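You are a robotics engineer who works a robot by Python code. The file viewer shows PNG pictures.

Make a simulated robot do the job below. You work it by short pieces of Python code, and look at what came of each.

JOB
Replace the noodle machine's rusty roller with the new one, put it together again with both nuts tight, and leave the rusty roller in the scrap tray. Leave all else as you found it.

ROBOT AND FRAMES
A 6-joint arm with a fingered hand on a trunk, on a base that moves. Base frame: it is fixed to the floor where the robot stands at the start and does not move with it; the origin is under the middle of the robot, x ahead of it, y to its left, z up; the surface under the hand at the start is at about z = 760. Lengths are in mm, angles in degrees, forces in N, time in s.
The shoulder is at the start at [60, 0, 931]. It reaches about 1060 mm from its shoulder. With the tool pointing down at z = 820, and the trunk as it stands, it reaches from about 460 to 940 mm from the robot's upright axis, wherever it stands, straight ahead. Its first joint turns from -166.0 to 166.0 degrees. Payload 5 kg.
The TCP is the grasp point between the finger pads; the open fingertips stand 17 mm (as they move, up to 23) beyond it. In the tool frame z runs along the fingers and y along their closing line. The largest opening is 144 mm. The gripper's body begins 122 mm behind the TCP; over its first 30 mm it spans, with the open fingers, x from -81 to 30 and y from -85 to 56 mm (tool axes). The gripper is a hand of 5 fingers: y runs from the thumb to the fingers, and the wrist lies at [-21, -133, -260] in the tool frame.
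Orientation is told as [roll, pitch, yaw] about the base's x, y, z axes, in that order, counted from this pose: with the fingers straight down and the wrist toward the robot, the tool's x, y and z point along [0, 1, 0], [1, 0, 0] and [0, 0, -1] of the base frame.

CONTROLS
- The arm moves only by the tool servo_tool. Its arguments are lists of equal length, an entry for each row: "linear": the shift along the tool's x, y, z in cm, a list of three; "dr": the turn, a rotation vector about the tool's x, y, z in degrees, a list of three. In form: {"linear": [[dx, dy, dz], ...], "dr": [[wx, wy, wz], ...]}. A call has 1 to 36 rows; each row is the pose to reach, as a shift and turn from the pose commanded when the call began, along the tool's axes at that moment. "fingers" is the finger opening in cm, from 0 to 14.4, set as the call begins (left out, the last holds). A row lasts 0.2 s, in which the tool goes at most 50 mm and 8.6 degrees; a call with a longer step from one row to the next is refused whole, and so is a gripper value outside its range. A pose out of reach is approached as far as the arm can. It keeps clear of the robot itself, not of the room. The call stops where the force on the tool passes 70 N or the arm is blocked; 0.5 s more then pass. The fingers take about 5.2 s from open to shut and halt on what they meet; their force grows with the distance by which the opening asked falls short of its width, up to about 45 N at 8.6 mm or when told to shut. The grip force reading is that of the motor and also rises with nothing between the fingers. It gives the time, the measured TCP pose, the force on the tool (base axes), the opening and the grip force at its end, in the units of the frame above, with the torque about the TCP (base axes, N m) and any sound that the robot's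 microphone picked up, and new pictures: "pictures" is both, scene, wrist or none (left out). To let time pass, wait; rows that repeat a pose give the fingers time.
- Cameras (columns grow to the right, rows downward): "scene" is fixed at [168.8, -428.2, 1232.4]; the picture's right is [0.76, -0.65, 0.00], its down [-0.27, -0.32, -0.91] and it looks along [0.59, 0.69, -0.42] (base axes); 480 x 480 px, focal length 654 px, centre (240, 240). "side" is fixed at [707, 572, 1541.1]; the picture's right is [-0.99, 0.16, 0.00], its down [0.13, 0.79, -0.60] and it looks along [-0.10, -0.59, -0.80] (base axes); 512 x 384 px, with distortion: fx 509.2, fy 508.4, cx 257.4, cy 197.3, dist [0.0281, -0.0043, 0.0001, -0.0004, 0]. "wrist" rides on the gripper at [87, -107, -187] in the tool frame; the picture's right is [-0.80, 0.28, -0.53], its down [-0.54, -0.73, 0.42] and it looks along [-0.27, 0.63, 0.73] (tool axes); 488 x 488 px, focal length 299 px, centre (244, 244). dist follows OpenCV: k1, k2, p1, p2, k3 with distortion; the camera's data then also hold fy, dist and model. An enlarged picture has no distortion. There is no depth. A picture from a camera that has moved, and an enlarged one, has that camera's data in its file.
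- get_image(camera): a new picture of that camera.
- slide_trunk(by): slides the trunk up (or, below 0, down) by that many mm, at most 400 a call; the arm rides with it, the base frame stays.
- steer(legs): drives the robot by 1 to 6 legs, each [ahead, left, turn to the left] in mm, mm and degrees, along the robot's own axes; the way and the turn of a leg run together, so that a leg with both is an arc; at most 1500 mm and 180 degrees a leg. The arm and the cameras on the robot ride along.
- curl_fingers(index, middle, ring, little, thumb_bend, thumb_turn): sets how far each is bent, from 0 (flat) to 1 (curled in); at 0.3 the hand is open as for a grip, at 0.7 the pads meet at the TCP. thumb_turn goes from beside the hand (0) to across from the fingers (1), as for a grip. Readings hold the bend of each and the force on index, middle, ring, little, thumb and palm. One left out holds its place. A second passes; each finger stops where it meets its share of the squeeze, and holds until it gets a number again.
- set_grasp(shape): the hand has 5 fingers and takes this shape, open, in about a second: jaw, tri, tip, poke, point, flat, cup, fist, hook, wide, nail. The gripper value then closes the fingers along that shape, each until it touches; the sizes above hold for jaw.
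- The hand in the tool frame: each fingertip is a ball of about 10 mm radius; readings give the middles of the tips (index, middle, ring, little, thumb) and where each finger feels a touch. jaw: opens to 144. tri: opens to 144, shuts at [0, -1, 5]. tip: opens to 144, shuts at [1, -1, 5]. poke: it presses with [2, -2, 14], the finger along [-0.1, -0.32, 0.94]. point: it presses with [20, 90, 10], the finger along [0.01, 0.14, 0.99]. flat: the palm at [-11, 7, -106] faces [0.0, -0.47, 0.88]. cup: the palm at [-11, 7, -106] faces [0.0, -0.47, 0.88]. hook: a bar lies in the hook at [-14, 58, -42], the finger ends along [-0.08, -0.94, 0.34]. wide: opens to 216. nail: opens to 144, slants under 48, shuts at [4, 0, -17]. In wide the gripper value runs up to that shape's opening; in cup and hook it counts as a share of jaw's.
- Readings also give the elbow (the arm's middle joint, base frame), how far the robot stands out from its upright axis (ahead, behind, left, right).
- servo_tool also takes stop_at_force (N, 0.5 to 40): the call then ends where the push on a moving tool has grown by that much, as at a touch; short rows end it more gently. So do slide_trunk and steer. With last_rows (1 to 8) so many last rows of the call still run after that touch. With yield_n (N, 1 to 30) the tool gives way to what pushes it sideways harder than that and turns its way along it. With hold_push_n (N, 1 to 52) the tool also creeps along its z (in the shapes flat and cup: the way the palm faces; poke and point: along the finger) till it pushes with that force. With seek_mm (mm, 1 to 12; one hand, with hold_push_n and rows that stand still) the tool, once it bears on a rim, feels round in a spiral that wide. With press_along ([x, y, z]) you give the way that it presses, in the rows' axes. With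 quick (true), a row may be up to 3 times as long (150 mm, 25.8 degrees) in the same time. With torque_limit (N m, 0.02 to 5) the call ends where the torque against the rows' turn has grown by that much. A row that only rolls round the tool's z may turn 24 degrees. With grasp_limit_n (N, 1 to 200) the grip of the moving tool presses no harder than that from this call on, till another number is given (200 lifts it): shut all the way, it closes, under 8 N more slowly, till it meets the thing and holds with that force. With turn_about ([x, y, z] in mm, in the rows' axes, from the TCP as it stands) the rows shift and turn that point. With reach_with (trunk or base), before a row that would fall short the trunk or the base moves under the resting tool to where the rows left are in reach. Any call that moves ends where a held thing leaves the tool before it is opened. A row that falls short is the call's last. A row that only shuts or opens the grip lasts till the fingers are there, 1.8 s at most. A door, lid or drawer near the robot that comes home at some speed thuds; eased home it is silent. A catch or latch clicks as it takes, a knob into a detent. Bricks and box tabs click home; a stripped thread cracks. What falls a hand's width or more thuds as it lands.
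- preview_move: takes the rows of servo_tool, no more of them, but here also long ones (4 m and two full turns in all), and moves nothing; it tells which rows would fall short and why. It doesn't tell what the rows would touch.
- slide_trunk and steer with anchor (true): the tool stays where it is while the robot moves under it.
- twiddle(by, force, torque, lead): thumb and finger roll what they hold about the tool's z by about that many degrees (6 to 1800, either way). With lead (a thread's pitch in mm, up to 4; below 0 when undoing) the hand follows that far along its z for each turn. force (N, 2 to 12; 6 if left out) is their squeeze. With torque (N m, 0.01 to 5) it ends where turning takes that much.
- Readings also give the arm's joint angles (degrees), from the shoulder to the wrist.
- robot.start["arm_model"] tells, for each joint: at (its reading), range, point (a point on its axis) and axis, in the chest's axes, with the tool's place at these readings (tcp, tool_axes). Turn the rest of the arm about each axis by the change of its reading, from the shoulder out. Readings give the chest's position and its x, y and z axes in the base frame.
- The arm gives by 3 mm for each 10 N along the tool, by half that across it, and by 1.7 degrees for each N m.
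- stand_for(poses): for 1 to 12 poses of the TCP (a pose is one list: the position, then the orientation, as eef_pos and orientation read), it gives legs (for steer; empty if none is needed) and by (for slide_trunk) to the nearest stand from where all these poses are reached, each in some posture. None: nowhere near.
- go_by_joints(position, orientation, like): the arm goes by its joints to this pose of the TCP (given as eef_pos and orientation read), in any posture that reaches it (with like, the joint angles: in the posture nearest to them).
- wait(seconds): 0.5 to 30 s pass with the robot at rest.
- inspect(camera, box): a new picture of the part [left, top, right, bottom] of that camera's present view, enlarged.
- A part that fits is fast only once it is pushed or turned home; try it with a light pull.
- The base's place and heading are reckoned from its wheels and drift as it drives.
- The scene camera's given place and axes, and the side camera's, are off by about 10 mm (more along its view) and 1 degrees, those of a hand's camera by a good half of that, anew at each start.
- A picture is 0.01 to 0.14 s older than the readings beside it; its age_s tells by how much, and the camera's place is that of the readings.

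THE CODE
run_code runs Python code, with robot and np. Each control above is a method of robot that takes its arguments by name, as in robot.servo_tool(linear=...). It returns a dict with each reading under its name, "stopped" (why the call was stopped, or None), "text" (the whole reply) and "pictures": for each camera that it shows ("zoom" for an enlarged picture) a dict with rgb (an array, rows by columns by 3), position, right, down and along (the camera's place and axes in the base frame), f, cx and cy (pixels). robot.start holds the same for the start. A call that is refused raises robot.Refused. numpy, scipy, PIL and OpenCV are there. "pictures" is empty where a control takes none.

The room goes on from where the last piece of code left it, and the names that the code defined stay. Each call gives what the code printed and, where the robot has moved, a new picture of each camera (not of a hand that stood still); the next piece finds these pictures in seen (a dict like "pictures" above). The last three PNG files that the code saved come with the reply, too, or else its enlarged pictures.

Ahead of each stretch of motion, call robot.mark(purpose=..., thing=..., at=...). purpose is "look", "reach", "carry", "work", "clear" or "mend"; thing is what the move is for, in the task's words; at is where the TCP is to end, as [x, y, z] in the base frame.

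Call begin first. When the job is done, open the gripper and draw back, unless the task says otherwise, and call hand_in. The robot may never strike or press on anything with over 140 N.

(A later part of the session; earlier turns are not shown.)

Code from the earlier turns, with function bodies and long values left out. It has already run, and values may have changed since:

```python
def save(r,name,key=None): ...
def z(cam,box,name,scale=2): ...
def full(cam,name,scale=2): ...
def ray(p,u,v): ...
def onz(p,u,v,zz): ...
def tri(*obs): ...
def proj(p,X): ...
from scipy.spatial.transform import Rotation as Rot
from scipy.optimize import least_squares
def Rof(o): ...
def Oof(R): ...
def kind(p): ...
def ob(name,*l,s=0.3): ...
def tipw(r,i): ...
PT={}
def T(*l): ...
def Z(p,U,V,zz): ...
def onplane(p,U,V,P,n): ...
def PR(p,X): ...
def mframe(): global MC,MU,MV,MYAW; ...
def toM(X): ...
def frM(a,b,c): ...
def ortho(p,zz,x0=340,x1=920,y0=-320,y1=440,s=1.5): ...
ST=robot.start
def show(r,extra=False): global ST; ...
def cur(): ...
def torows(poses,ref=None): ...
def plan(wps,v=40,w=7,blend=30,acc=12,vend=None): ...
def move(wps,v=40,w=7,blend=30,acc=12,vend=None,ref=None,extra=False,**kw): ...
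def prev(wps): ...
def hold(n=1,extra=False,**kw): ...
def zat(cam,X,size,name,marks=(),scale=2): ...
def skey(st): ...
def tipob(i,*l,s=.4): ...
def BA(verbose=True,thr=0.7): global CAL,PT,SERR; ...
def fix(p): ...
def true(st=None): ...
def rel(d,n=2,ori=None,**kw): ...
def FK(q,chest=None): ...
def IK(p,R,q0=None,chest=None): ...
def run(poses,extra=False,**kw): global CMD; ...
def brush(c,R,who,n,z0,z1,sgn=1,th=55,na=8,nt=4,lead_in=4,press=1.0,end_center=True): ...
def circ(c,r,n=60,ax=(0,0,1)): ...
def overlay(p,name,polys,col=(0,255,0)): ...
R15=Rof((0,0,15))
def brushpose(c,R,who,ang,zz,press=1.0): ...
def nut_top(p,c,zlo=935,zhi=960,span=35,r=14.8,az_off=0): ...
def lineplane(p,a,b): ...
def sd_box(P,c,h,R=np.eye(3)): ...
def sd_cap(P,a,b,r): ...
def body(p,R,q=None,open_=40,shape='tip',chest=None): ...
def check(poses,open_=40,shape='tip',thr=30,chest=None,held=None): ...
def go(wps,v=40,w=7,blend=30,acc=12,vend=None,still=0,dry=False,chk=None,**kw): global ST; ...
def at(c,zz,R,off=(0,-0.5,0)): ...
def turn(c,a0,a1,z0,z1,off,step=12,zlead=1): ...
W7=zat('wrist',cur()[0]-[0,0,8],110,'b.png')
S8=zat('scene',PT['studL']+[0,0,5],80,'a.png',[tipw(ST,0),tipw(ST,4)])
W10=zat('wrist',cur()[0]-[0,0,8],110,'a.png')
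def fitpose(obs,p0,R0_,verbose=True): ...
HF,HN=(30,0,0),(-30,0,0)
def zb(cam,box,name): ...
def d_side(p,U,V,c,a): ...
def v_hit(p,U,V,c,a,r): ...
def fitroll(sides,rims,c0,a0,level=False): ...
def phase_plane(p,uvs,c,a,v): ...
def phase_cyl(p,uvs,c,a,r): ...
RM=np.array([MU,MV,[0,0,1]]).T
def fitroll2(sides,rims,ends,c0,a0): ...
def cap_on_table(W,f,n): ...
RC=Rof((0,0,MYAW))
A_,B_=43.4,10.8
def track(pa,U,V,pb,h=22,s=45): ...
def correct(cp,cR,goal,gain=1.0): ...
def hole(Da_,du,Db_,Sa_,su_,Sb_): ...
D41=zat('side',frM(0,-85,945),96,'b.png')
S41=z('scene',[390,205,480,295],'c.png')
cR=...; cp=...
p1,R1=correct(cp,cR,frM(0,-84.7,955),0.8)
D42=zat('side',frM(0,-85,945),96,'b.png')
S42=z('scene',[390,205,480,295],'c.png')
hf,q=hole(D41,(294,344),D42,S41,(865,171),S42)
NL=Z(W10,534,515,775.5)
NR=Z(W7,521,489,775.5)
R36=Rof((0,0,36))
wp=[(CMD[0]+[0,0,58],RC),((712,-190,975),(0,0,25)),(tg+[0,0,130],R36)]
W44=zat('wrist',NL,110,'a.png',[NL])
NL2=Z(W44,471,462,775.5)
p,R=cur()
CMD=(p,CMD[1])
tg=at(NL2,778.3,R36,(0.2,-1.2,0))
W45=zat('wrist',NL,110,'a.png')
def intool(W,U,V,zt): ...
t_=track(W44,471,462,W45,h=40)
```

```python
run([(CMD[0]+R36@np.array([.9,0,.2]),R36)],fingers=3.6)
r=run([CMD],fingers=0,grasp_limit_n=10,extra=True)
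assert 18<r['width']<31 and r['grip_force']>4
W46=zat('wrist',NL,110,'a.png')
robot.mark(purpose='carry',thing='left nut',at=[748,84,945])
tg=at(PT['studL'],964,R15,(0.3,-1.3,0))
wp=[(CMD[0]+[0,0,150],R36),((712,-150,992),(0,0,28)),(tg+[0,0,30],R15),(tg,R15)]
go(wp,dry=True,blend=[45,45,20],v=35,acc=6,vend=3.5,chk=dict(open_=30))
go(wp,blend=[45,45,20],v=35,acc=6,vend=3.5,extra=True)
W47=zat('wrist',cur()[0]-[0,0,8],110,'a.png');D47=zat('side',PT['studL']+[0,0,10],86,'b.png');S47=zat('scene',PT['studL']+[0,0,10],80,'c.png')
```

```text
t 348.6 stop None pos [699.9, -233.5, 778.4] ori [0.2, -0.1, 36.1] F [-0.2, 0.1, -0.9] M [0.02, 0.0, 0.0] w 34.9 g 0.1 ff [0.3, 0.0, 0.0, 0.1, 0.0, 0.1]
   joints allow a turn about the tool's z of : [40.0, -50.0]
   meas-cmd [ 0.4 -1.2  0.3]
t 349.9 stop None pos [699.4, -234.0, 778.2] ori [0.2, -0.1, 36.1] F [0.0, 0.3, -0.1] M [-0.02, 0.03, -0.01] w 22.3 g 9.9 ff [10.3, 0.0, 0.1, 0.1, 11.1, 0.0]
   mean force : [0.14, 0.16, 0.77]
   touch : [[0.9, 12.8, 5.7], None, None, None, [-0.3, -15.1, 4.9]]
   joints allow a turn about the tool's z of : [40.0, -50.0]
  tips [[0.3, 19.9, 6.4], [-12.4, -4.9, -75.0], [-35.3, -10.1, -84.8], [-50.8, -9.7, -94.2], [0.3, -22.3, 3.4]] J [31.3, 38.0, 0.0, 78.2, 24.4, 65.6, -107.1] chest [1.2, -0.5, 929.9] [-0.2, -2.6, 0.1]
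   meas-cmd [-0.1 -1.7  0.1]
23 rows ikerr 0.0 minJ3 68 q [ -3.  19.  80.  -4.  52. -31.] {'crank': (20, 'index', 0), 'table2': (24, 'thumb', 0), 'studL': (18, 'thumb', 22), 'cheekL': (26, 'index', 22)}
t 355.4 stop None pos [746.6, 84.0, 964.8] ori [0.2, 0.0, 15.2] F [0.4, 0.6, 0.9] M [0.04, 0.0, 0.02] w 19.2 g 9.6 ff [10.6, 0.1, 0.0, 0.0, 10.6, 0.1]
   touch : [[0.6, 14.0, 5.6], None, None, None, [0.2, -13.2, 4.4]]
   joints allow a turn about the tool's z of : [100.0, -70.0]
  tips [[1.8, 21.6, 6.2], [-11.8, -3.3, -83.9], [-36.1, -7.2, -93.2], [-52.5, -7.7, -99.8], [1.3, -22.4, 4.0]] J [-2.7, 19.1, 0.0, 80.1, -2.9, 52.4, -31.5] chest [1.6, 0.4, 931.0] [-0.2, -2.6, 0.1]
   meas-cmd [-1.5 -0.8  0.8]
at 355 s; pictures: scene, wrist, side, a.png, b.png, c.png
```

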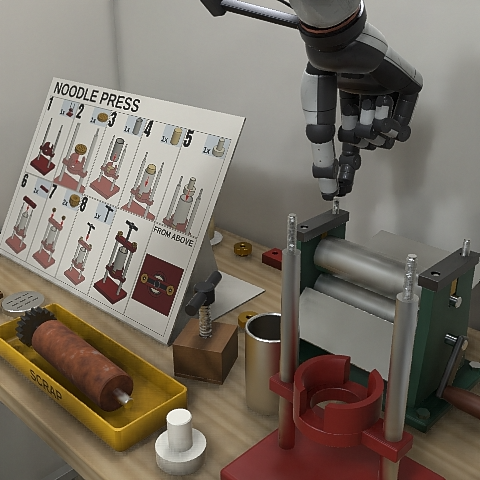

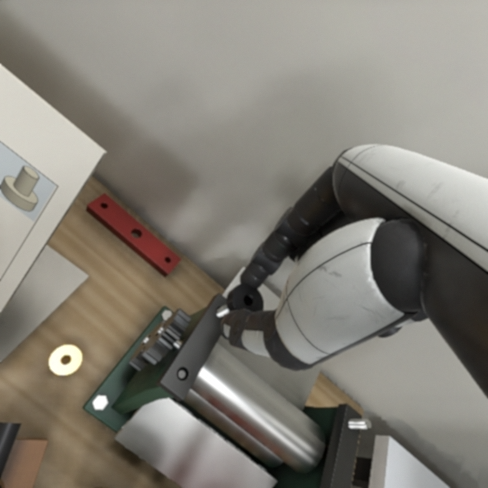

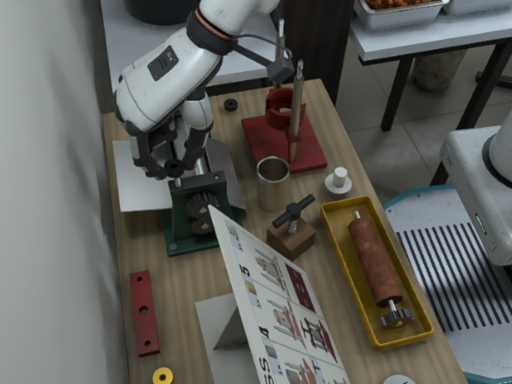

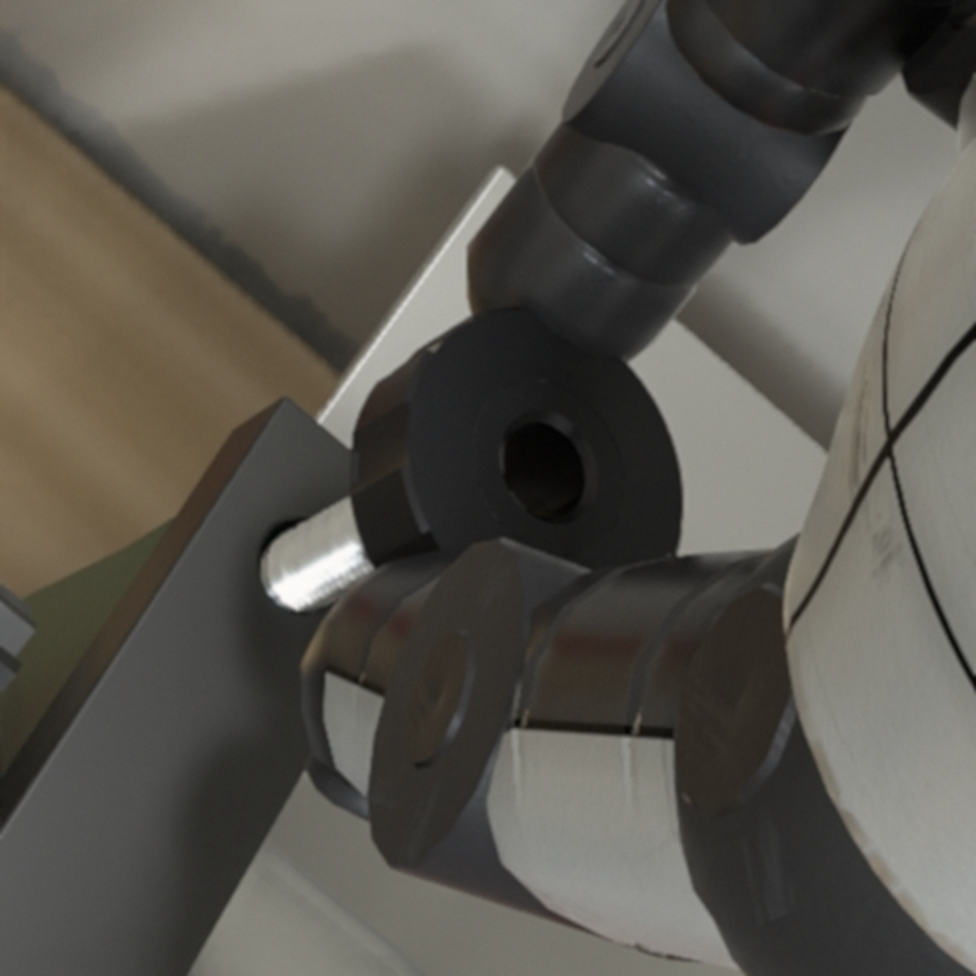

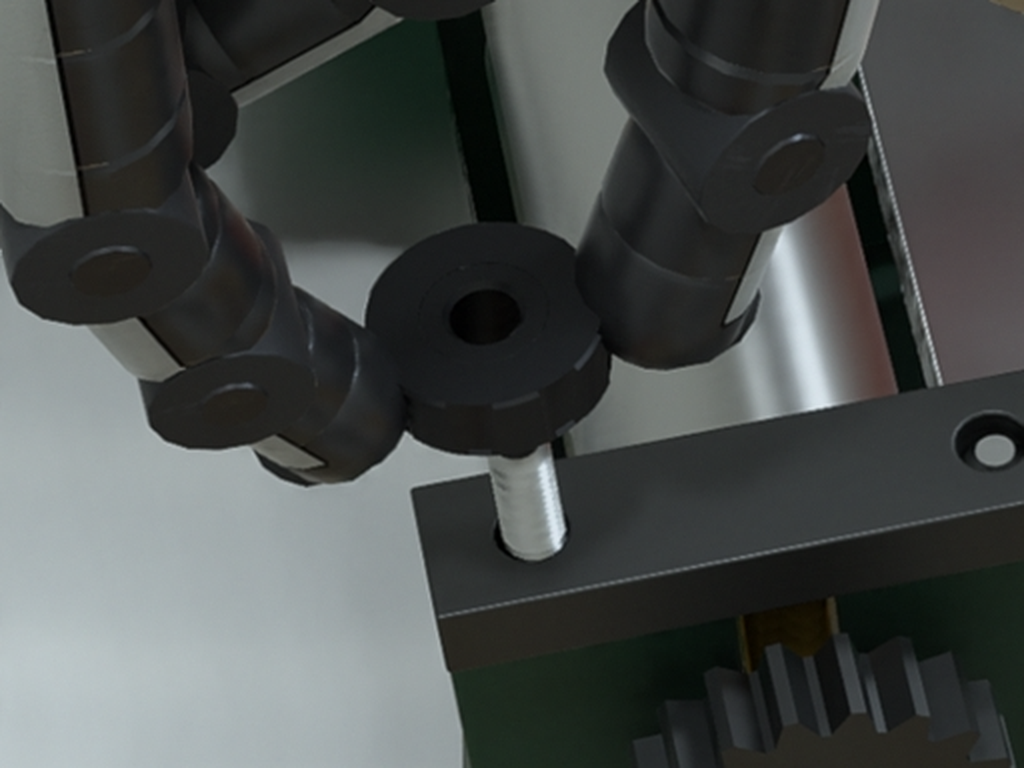

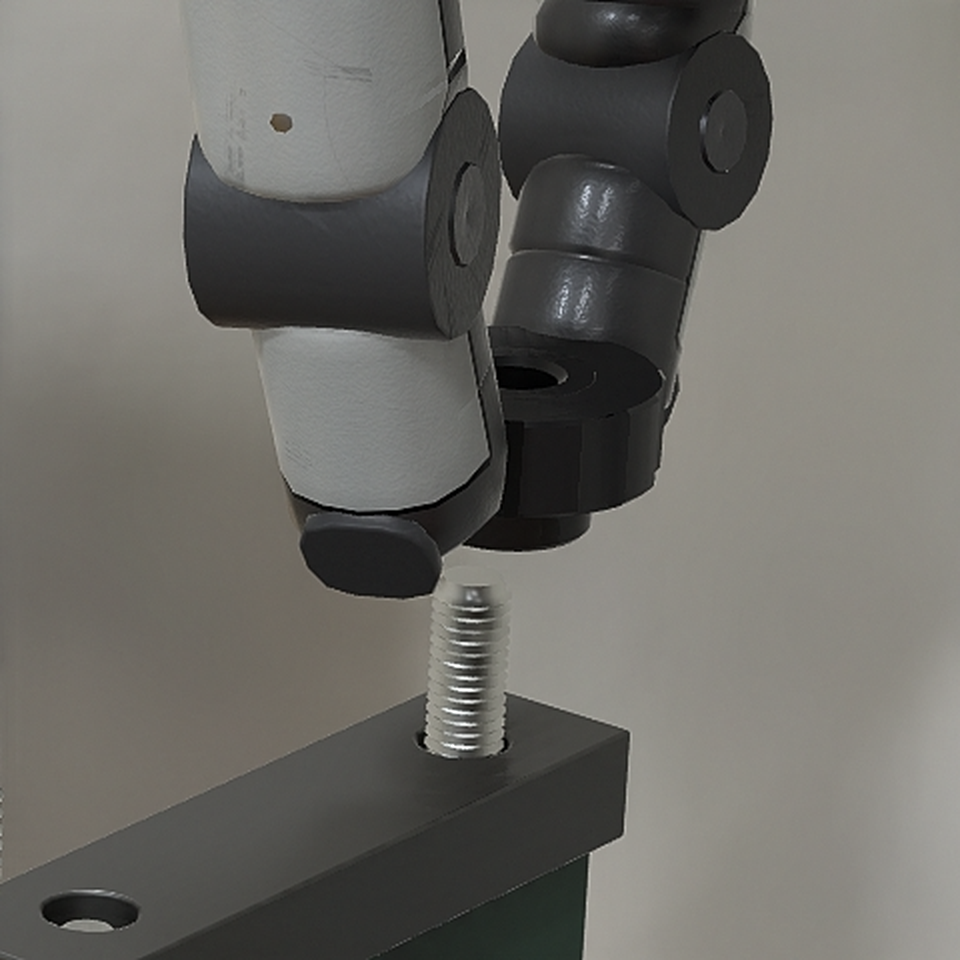

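```python
X,e=T((D47,486,314),(S47,517,372));print(X-PT['studL'],e,T((D47,486,314),(S47,517,372),(W47,547,467))[0]-PT['studL'])
def fitnut(circ_obs,pts,c0):
    """circ_obs: (pic,U,V,radius,depth below top) ; pts: (pic,U,V,depth)"""
    def un(x): return x[:3],Rot.from_rotvec([x[3],x[4],0]).as_matrix()
    th=np.linspace(0,2*np.pi,1440);C=np.stack([np.cos(th),np.sin(th),0*th],1)
    rs=[(ray(fix(p),U/2,V/2),r,h) for p,U,V,r,h in circ_obs];ps=[(ray(fix(p),U/2,V/2),h) for p,U,V,h in pts]
    def f(x):
        c,R=un(x);e=[]
        for (o,d),r,h in rs:
            cc=c-R[:,2]*h;P=cc+r*C@R.T;dist=np.linalg.norm(np.cross(P-o,d),axis=1).min()
            Xp=o+d*((cc-o)@R[:,2])/(d@R[:,2]);e.append(dist*np.sign(np.linalg.norm(Xp-cc)-r))
        for (o,d),h in ps: e+=list(np.cross(c-R[:,2]*h-o,d))
        return e
    s=least_squares(f,np.concatenate([c0,[0,0]]),diff_step=None,x_scale=[1,1,1,.05,.05]);c,R=un(s.x);print('res',s.fun);return c,R
c,Rn=fitnut([(D47,490,223,14.8,0),(D47,366,322,14.8,0),(D47,400,256,14.8,0),(D47,560,238,14.8,0),(D47,470,405,14.8,0),(D47,560,380,14.8,0),(S47,520,421,14.8,0),(S47,600,413,14.8,0),(S47,664,378,14.8,0),(S47,540,516,14.8,10),(S47,620,508,14.8,10),(S47,510,551,8.2,15.8),(S47,560,546,8.2,15.8)],[(D47,486,314,0),(S47,517,372,0)],X)
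print('top',c-PT['studL'],'axis',Rn[:,2],'bottom',c-15.8*Rn[:,2]-PT['studL'],'in tool',Rof(ST['orientation']).T@(c-cur()[0]),intool(W47,547,467,3))
```

```text
[ 1.23 -2.83 21.99] [0.4, 0.4] [ 1.63 -2.33 22.19]
res [-0.23 -0.38 -0.1  -0.29 -0.26  0.09  0.03 -0.4   0.22 -0.18  0.13  0.06
  0.08  0.15  0.18 -0.15 -0.07 -0.16 -0.45]
top [ 1.16 -2.58 22.08] axis [ 0.04 -0.01  1.  ] bottom [ 0.59 -2.44  6.29] in tool [-2.14  0.8   2.9 ] [-2.15  2.1   3.  ]
at 355 s; pictures: none, as the robot has not moved
```

```python
go([(CMD[0]+[-.7,2.4,-3.8],None)],v=2.5,acc=2)
D48=zat('side',PT['studL']+[0,0,10],86,'b.png');S48=zat('scene',PT['studL']+[0,0,10],80,'c.png')
def shift(Da_,du,Db_,Sa_,su_,Sb_):
    a=track(Da_,*du,Db_,h=28);b=track(Sa_,*su_,Sb_,h=22);print(a[2],b[2])
    return (a[0]-du[0],a[1]-du[1]),(b[0]-su_[0],b[1]-su_[1]),min(a[2],b[2])
a,b,q=shift(D47,(486,314),D48,S47,(640,490),S48)
X2=T((D48,486+a[0],314+a[1]),(S48,517+b[0],372+b[1]))[0];bot=c-15.8*Rn[:,2]+X2-X-PT['studL'];print('bottom',bot)
if q>.8 and np.hypot(*bot[:2])<1.5:
    p=CMD[0]-bot*[1,1,0]*.8
    r=go([(p-[0,0,1.2],None),(p-[0,0,bot[2]+13+2],None)],v=2.2,acc=1.2,vend=1,blend=.4,stop_at_force=5,extra=True)
    D49=zat('side',PT['studL'],86,'b.png');S49=zat('scene',PT['studL']+[0,0,5],80,'c.png');W49=zat('wrist',cur()[0]-[0,0,8],110,'a.png')
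```

```text
t 356.3 stop None pos [747.4, 87.1, 961.4] ori [0.2, 0.0, 15.2] F [0.1, 0.2, -0.6] M [0.03, -0.01, -0.01] w 19.2 g 9.7 ff [10.5, 0.1, 0.0, 0.0, 10.6, 0.0]
   touch : [[1.0, 13.6, 6.4], None, None, None, [-0.2, -14.0, 4.5]]
   joints allow a turn about the tool's z of : [100.0, -70.0]
   meas-cmd [-0.  -0.1  1.2]
0.9756850004196167 0.9920319318771362
bottom [-0.61 -0.14  2.89]
t 358.0 stop stopped in row 6: the force on the tool changed by as much as was asked; the commanded pose now lies on the row's line, as far along as the tool got pos [747.5, 85.9, 956.3] ori [0.2, 0.0, 15.2] F [-1.7, -0.1, 1.8] M [0.01, -0.01, -0.01] w 19.6 g 9.8 ff [10.2, 0.0, 0.0, 0.1, 11.6, 0.0]
   touch : [[0.7, 14.0, 6.4], None, None, None, [-0.2, -14.4, 5.3]]
   joints allow a turn about the tool's z of : [100.0, -70.0]
   stopped in row 6 : the force on the tool changed by as much as was asked; the commanded pose now lies on the row's line, as far along as the tool got
  tips [[1.8, 21.6, 6.2], [-11.8, -3.3, -83.9], [-36.1, -7.2, -93.2], [-52.5, -7.7, -99.8], [0.1, -22.7, 4.0]] J [-2.9, 19.4, 0.0, 80.8, -2.6, 51.3, -31.1] chest [1.4, 0.4, 931.0] [-0.2, -2.6, 0.1]
at 358 s; pictures: scene, wrist, side, b.png, c.png, a.png
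```

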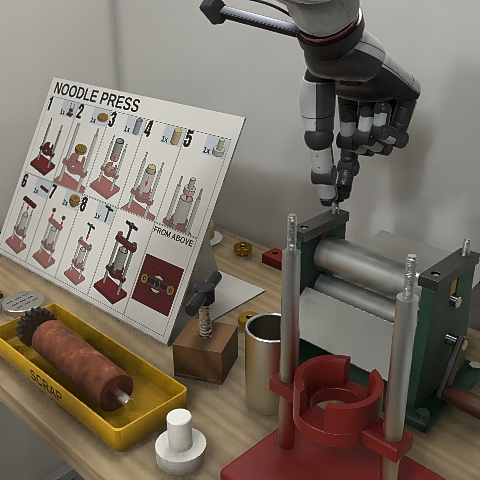

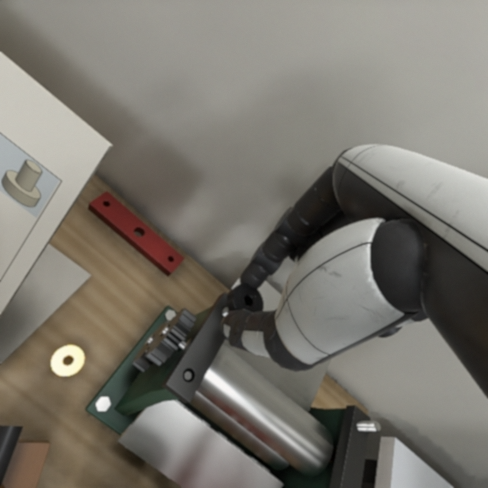

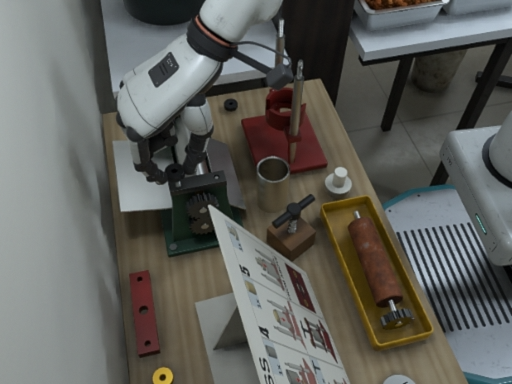

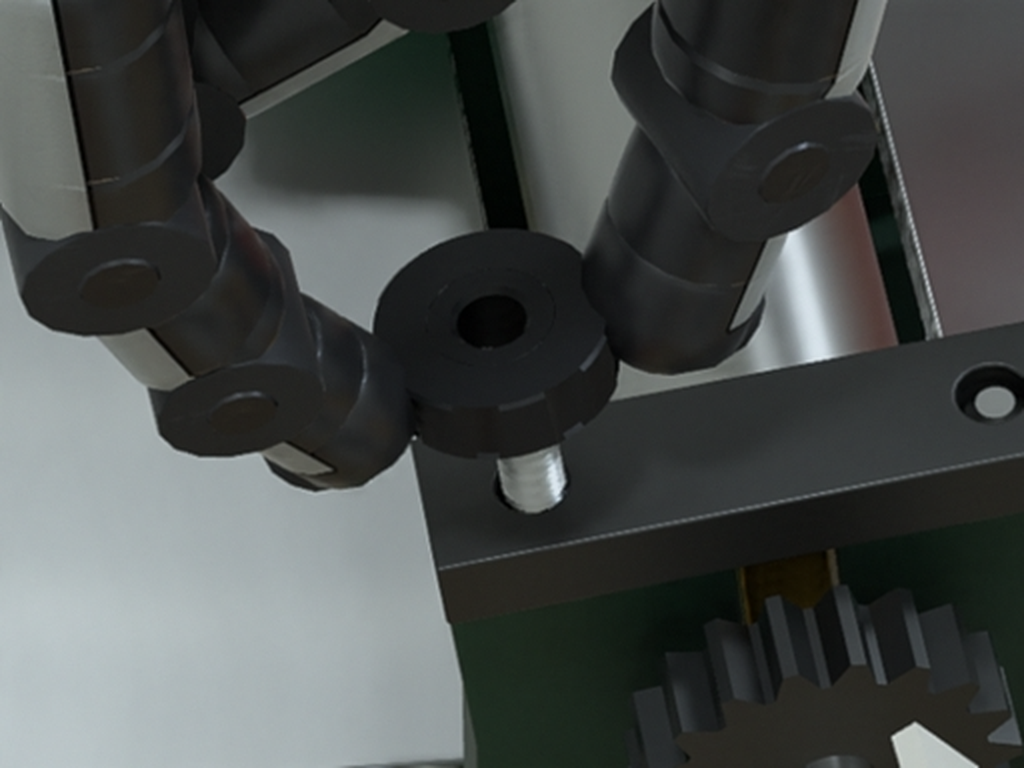

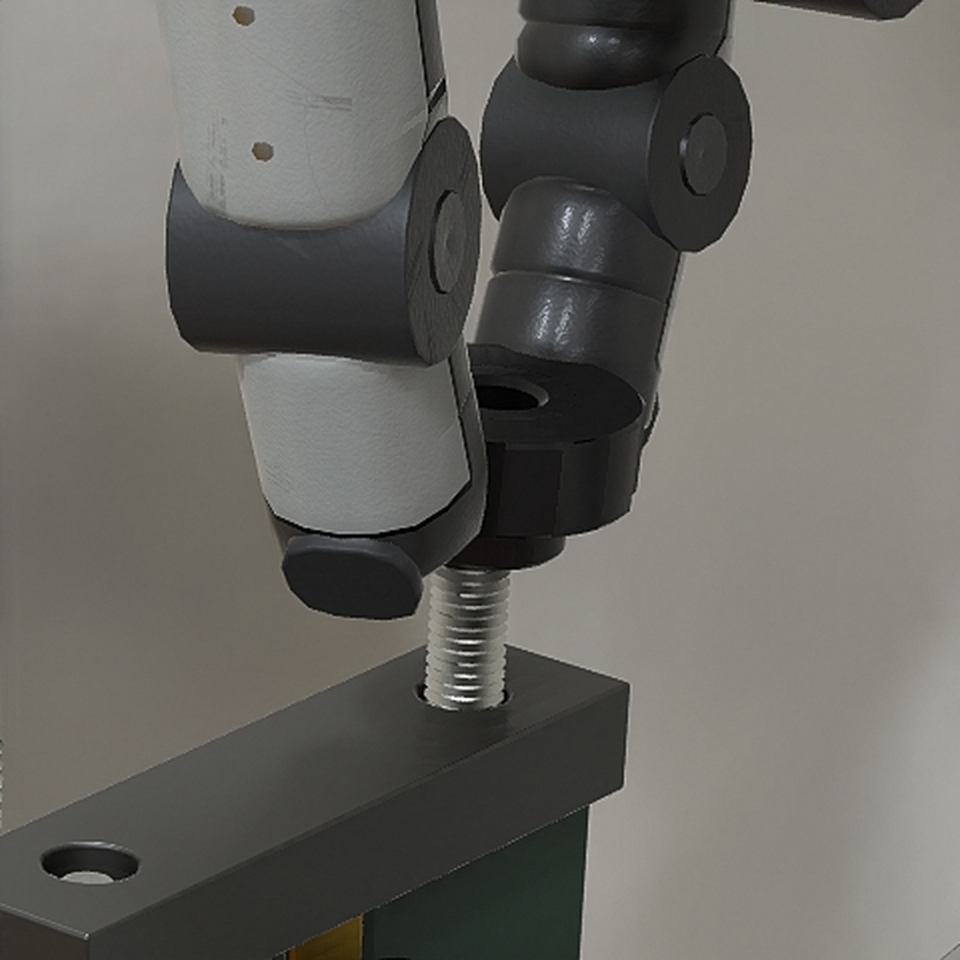

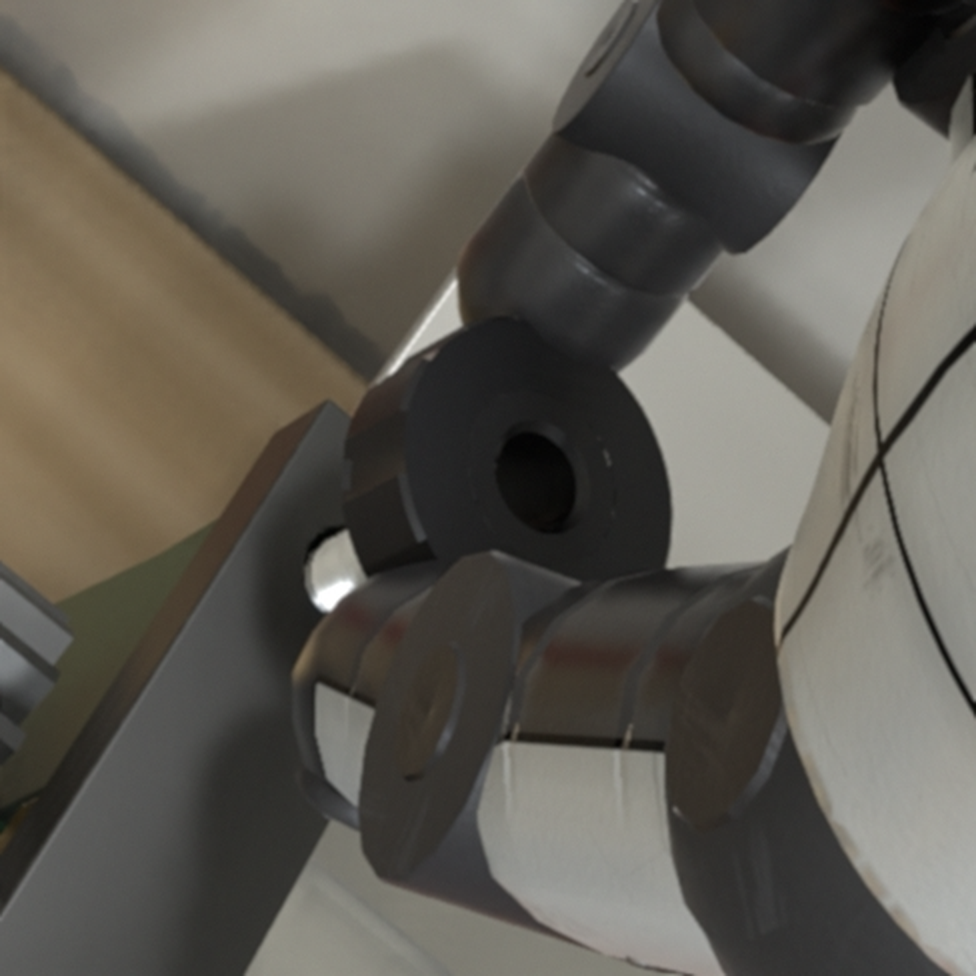

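```python
X3=T((D49,491,320),(S49,497,393))[0];print(X3-PT['studL'])
d=-(X3-PT['studL'])*[1,1,0]*.8
p=CMD[0]+d
r=go([(p-[0,0,.4],None),(p-[0,0,X3[2]-942.5+1.5],None)],v=2.0,acc=1.0,vend=1,blend=.4,stop_at_force=6,extra=True)
D49=zat('side',PT['studL'],86,'b.png');S49=zat('scene',PT['studL']+[0,0,5],80,'c.png');W49=zat('wrist',cur()[0]-[0,0,8],110,'a.png')
```

```text
[ 1.53 -0.53 14.09]
t 360.1 stop None pos [746.2, 87.0, 945.4] ori [0.2, -0.1, 15.2] F [0.2, 0.0, 2.9] M [0.0, -0.04, 0.0] w 19.8 g 10.3 ff [11.1, 0.0, 0.0, 0.0, 10.9, 0.0]
   touch : [[0.2, 13.4, 6.1], None, None, None, [-0.9, -13.2, 4.0]]
   joints allow a turn about the tool's z of : [110.0, -70.0]
  tips [[1.8, 21.6, 6.2], [-11.8, -3.3, -83.9], [-36.1, -7.2, -93.2], [-52.5, -7.7, -99.8], [0.1, -22.7, 4.0]] J [-3.1, 19.2, 0.0, 82.8, -1.7, 48.9, -30.8] chest [1.4, 0.4, 931.0] [-0.2, -2.5, 0.1]
   meas-cmd [-0.1  0.7  2. ]
at 360 s; pictures: scene, wrist, side, b.png, c.png, a.png
```

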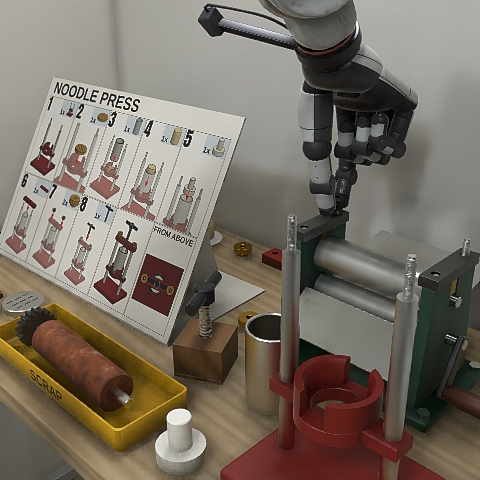

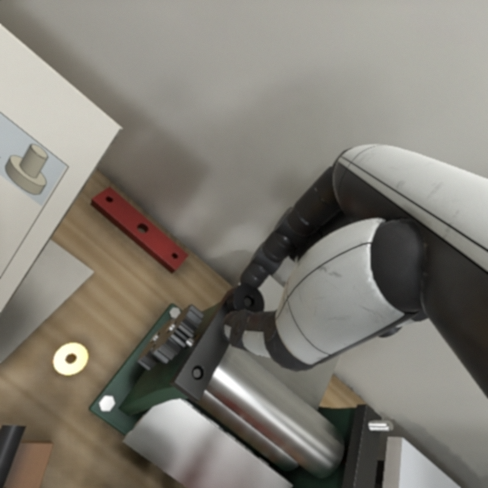

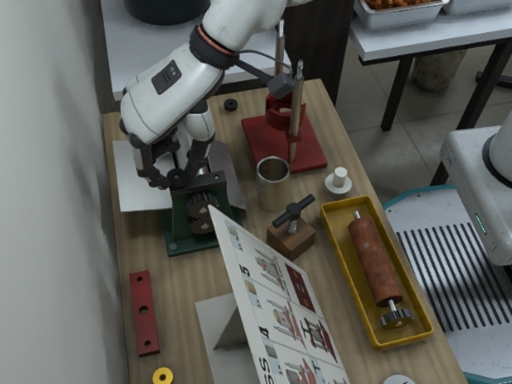

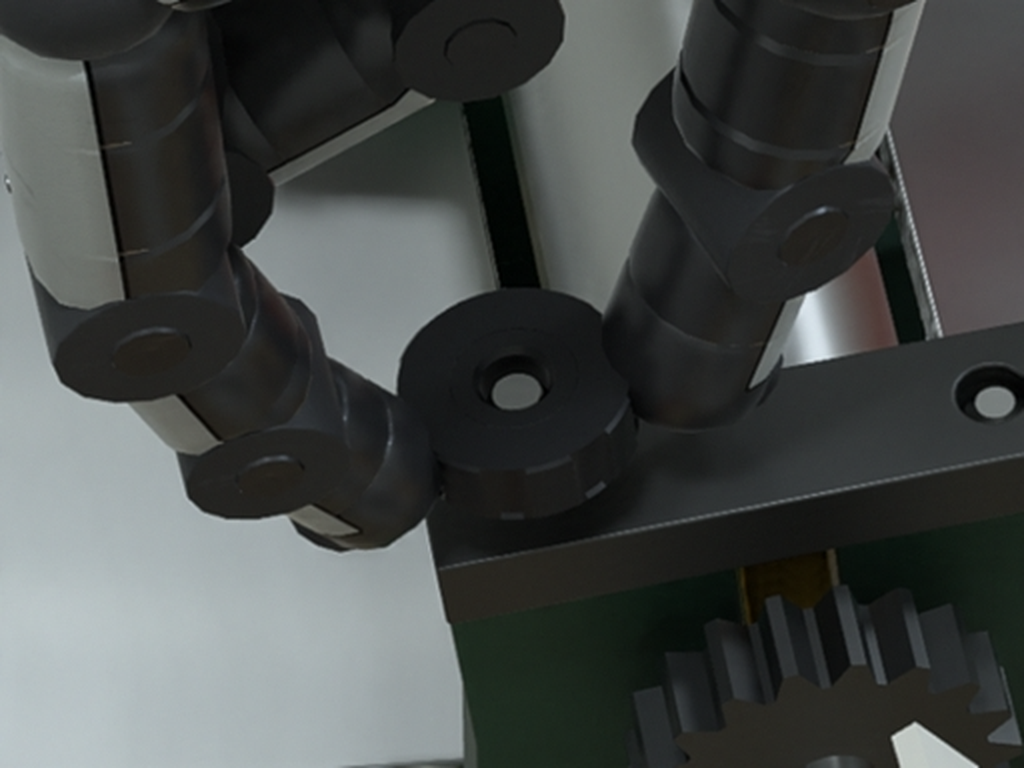

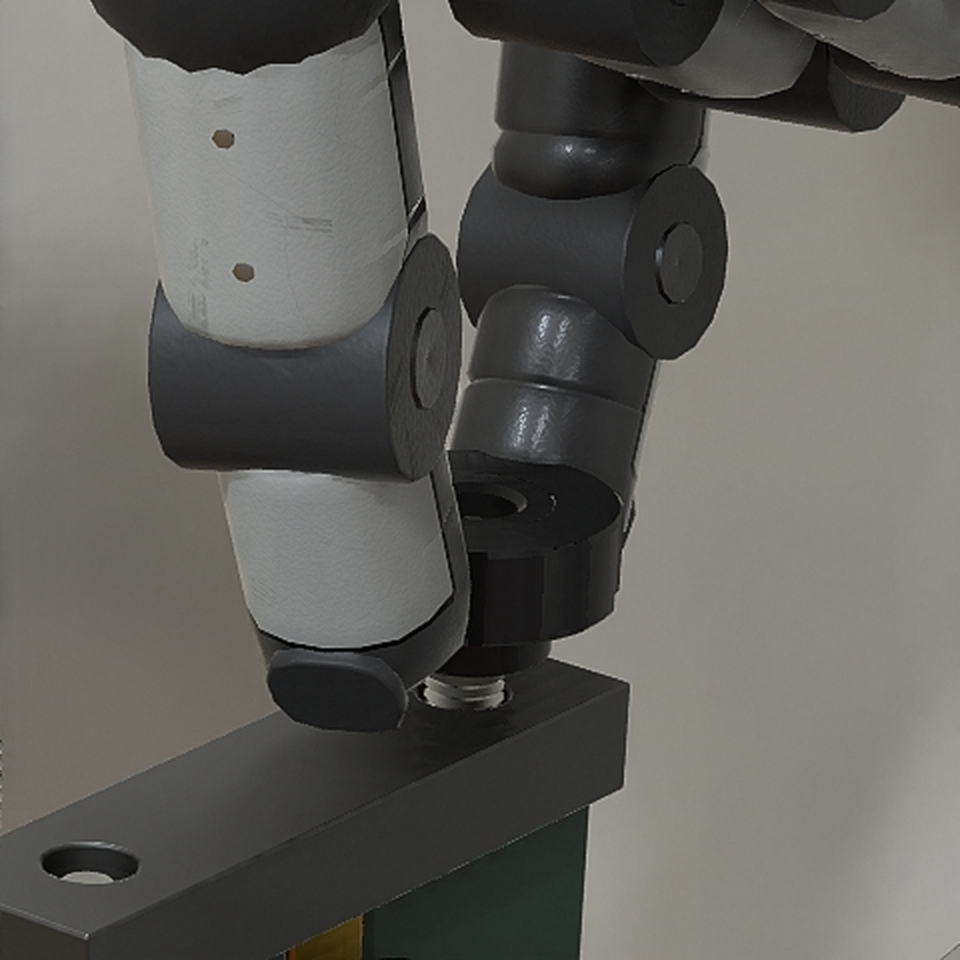

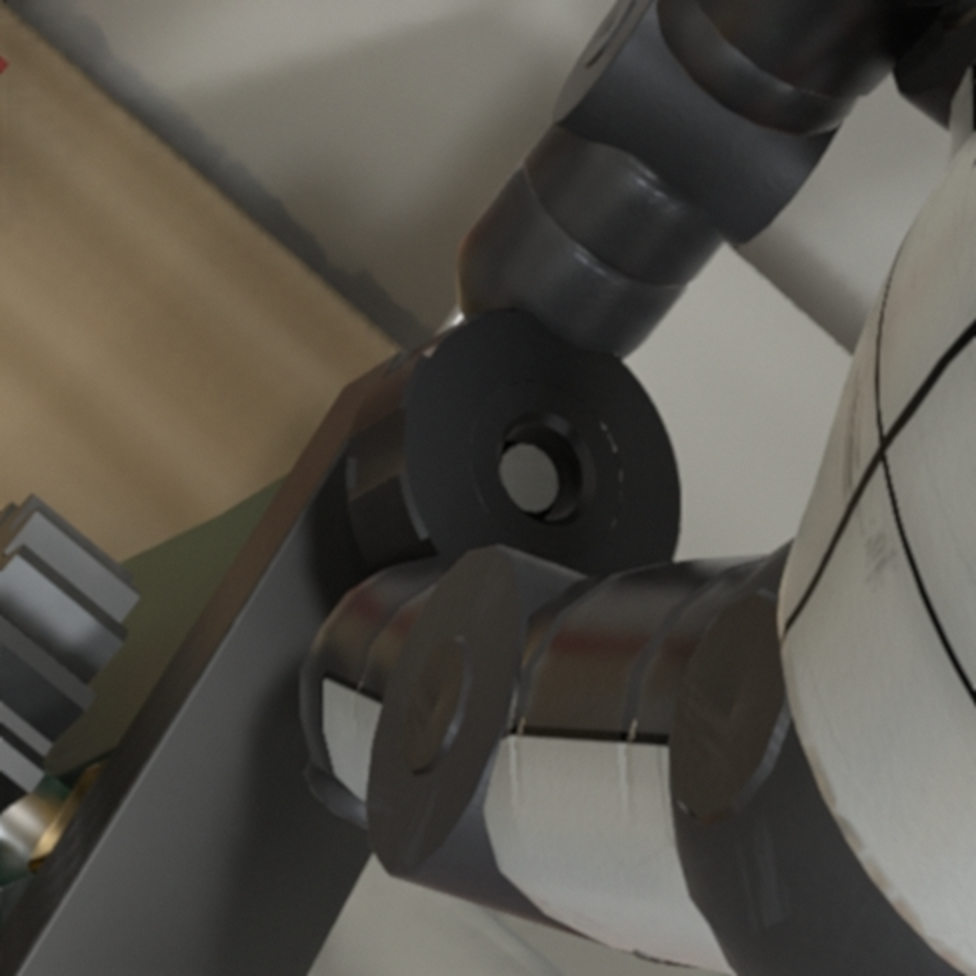

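```python
robot.mark(purpose='work',thing='left nut',at=[748,84,941])
off=np.array([-2.0,0.7,0]);cL=CMD[0]+CMD[1]@off;z0=CMD[0][2];y0=Oof(CMD[1])[2];print(cL,y0)
r=run(turn(cL,y0,-60,z0,z0-.3,off,step=10),torque_limit=0.25,extra=True)
D50=zat('side',PT['studL'],86,'b.png');S50=zat('scene',PT['studL']+[0,0,5],80,'c.png');print(nut_top(S50,PT['studL']),nut_top(S8,PT['studL']))
```

```text
[747.48  84.58 943.39] 15.2
t 362.3 stop None pos [749.0, 86.5, 944.7] ori [0.1, -0.2, -60.2] F [-0.2, -1.7, 2.8] M [-0.06, -0.02, -0.01] w 19.4 g 10.1 ff [11.2, 0.0, 0.0, 0.1, 10.0, 0.0]
   touch : [[1.0, 13.5, 6.0], None, None, None, [-1.6, -14.1, 4.7]]
   joints allow a turn about the tool's z of : [30.0, -150.0]
  tips [[1.8, 21.6, 6.2], [-11.8, -3.3, -83.9], [-36.1, -7.2, -93.2], [-52.5, -7.7, -99.8], [0.1, -22.7, 4.0]] J [-17.6, 31.8, 0.0, 64.4, -64.9, 92.7, 56.4] chest [1.5, 0.6, 931.0] [-0.3, -2.6, 0.1]
   meas-cmd [0.1 0.3 1.6]
(942.4, 57.7) (937.65, 57.1)
at 362 s; pictures: scene, wrist, side, b.png, c.png
```

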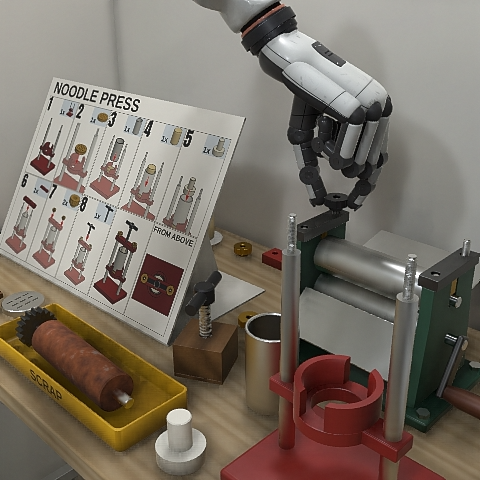

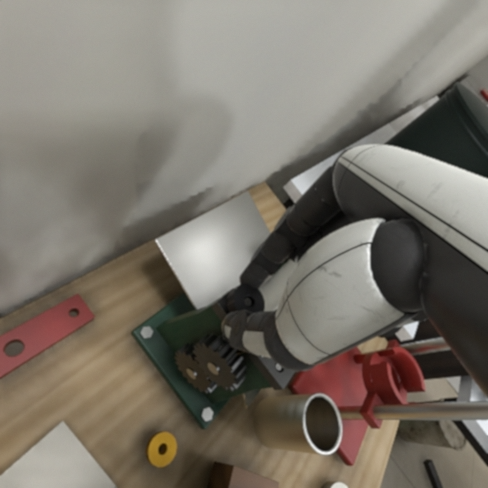

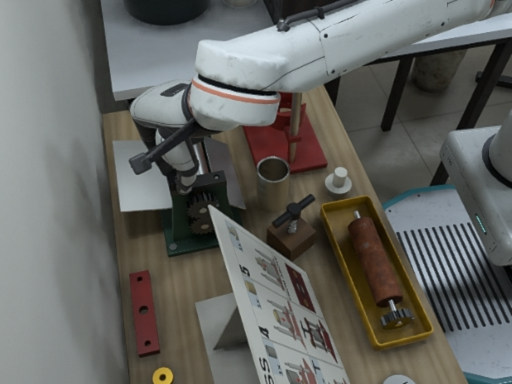

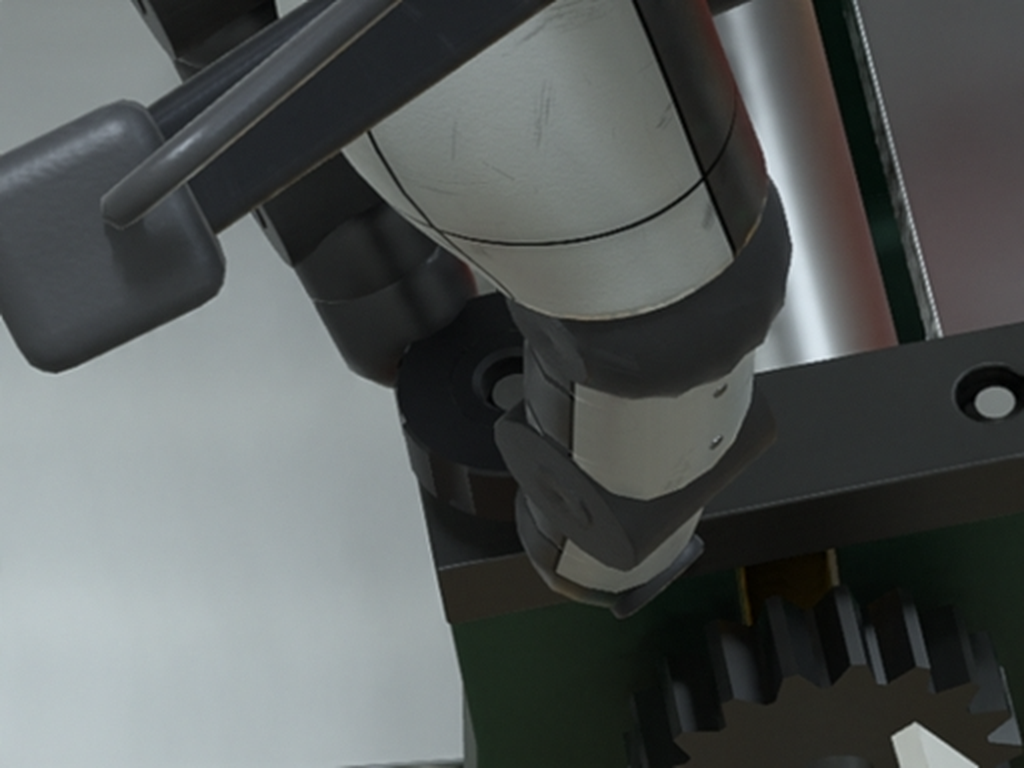

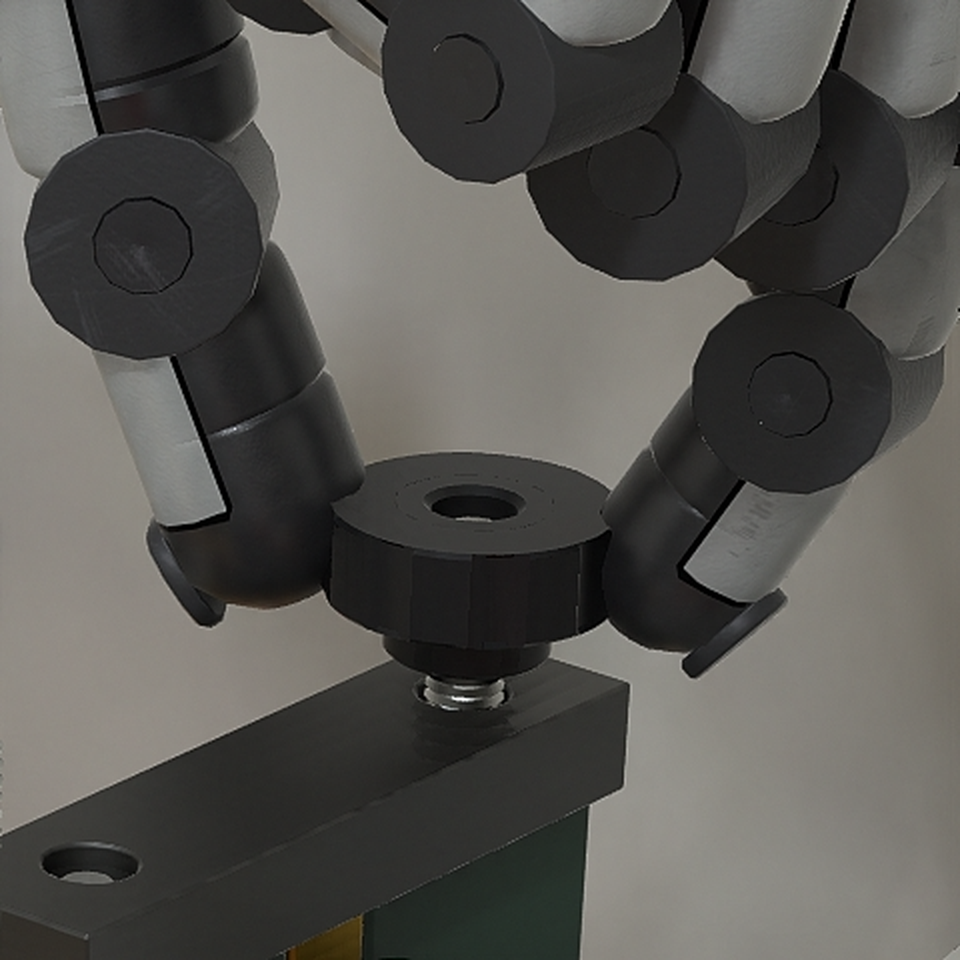

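```python
import inspect as _i
S=zat('scene',PT['studL']+[0,0,5],80,'a.png'); print(nut_top(S,PT['studL'],az_off=-35,span=25), nut_top(S,PT['studL']))
D=zat('side',PT['studL']+[0,0,5],90,'b.png')
W=zat('wrist',PT['studL']+[0,0,5],120,'c.png')
```

```text
(942.35, 59.1) (942.4, 58.6)
at 362 s; pictures: a.png, b.png, c.png
```

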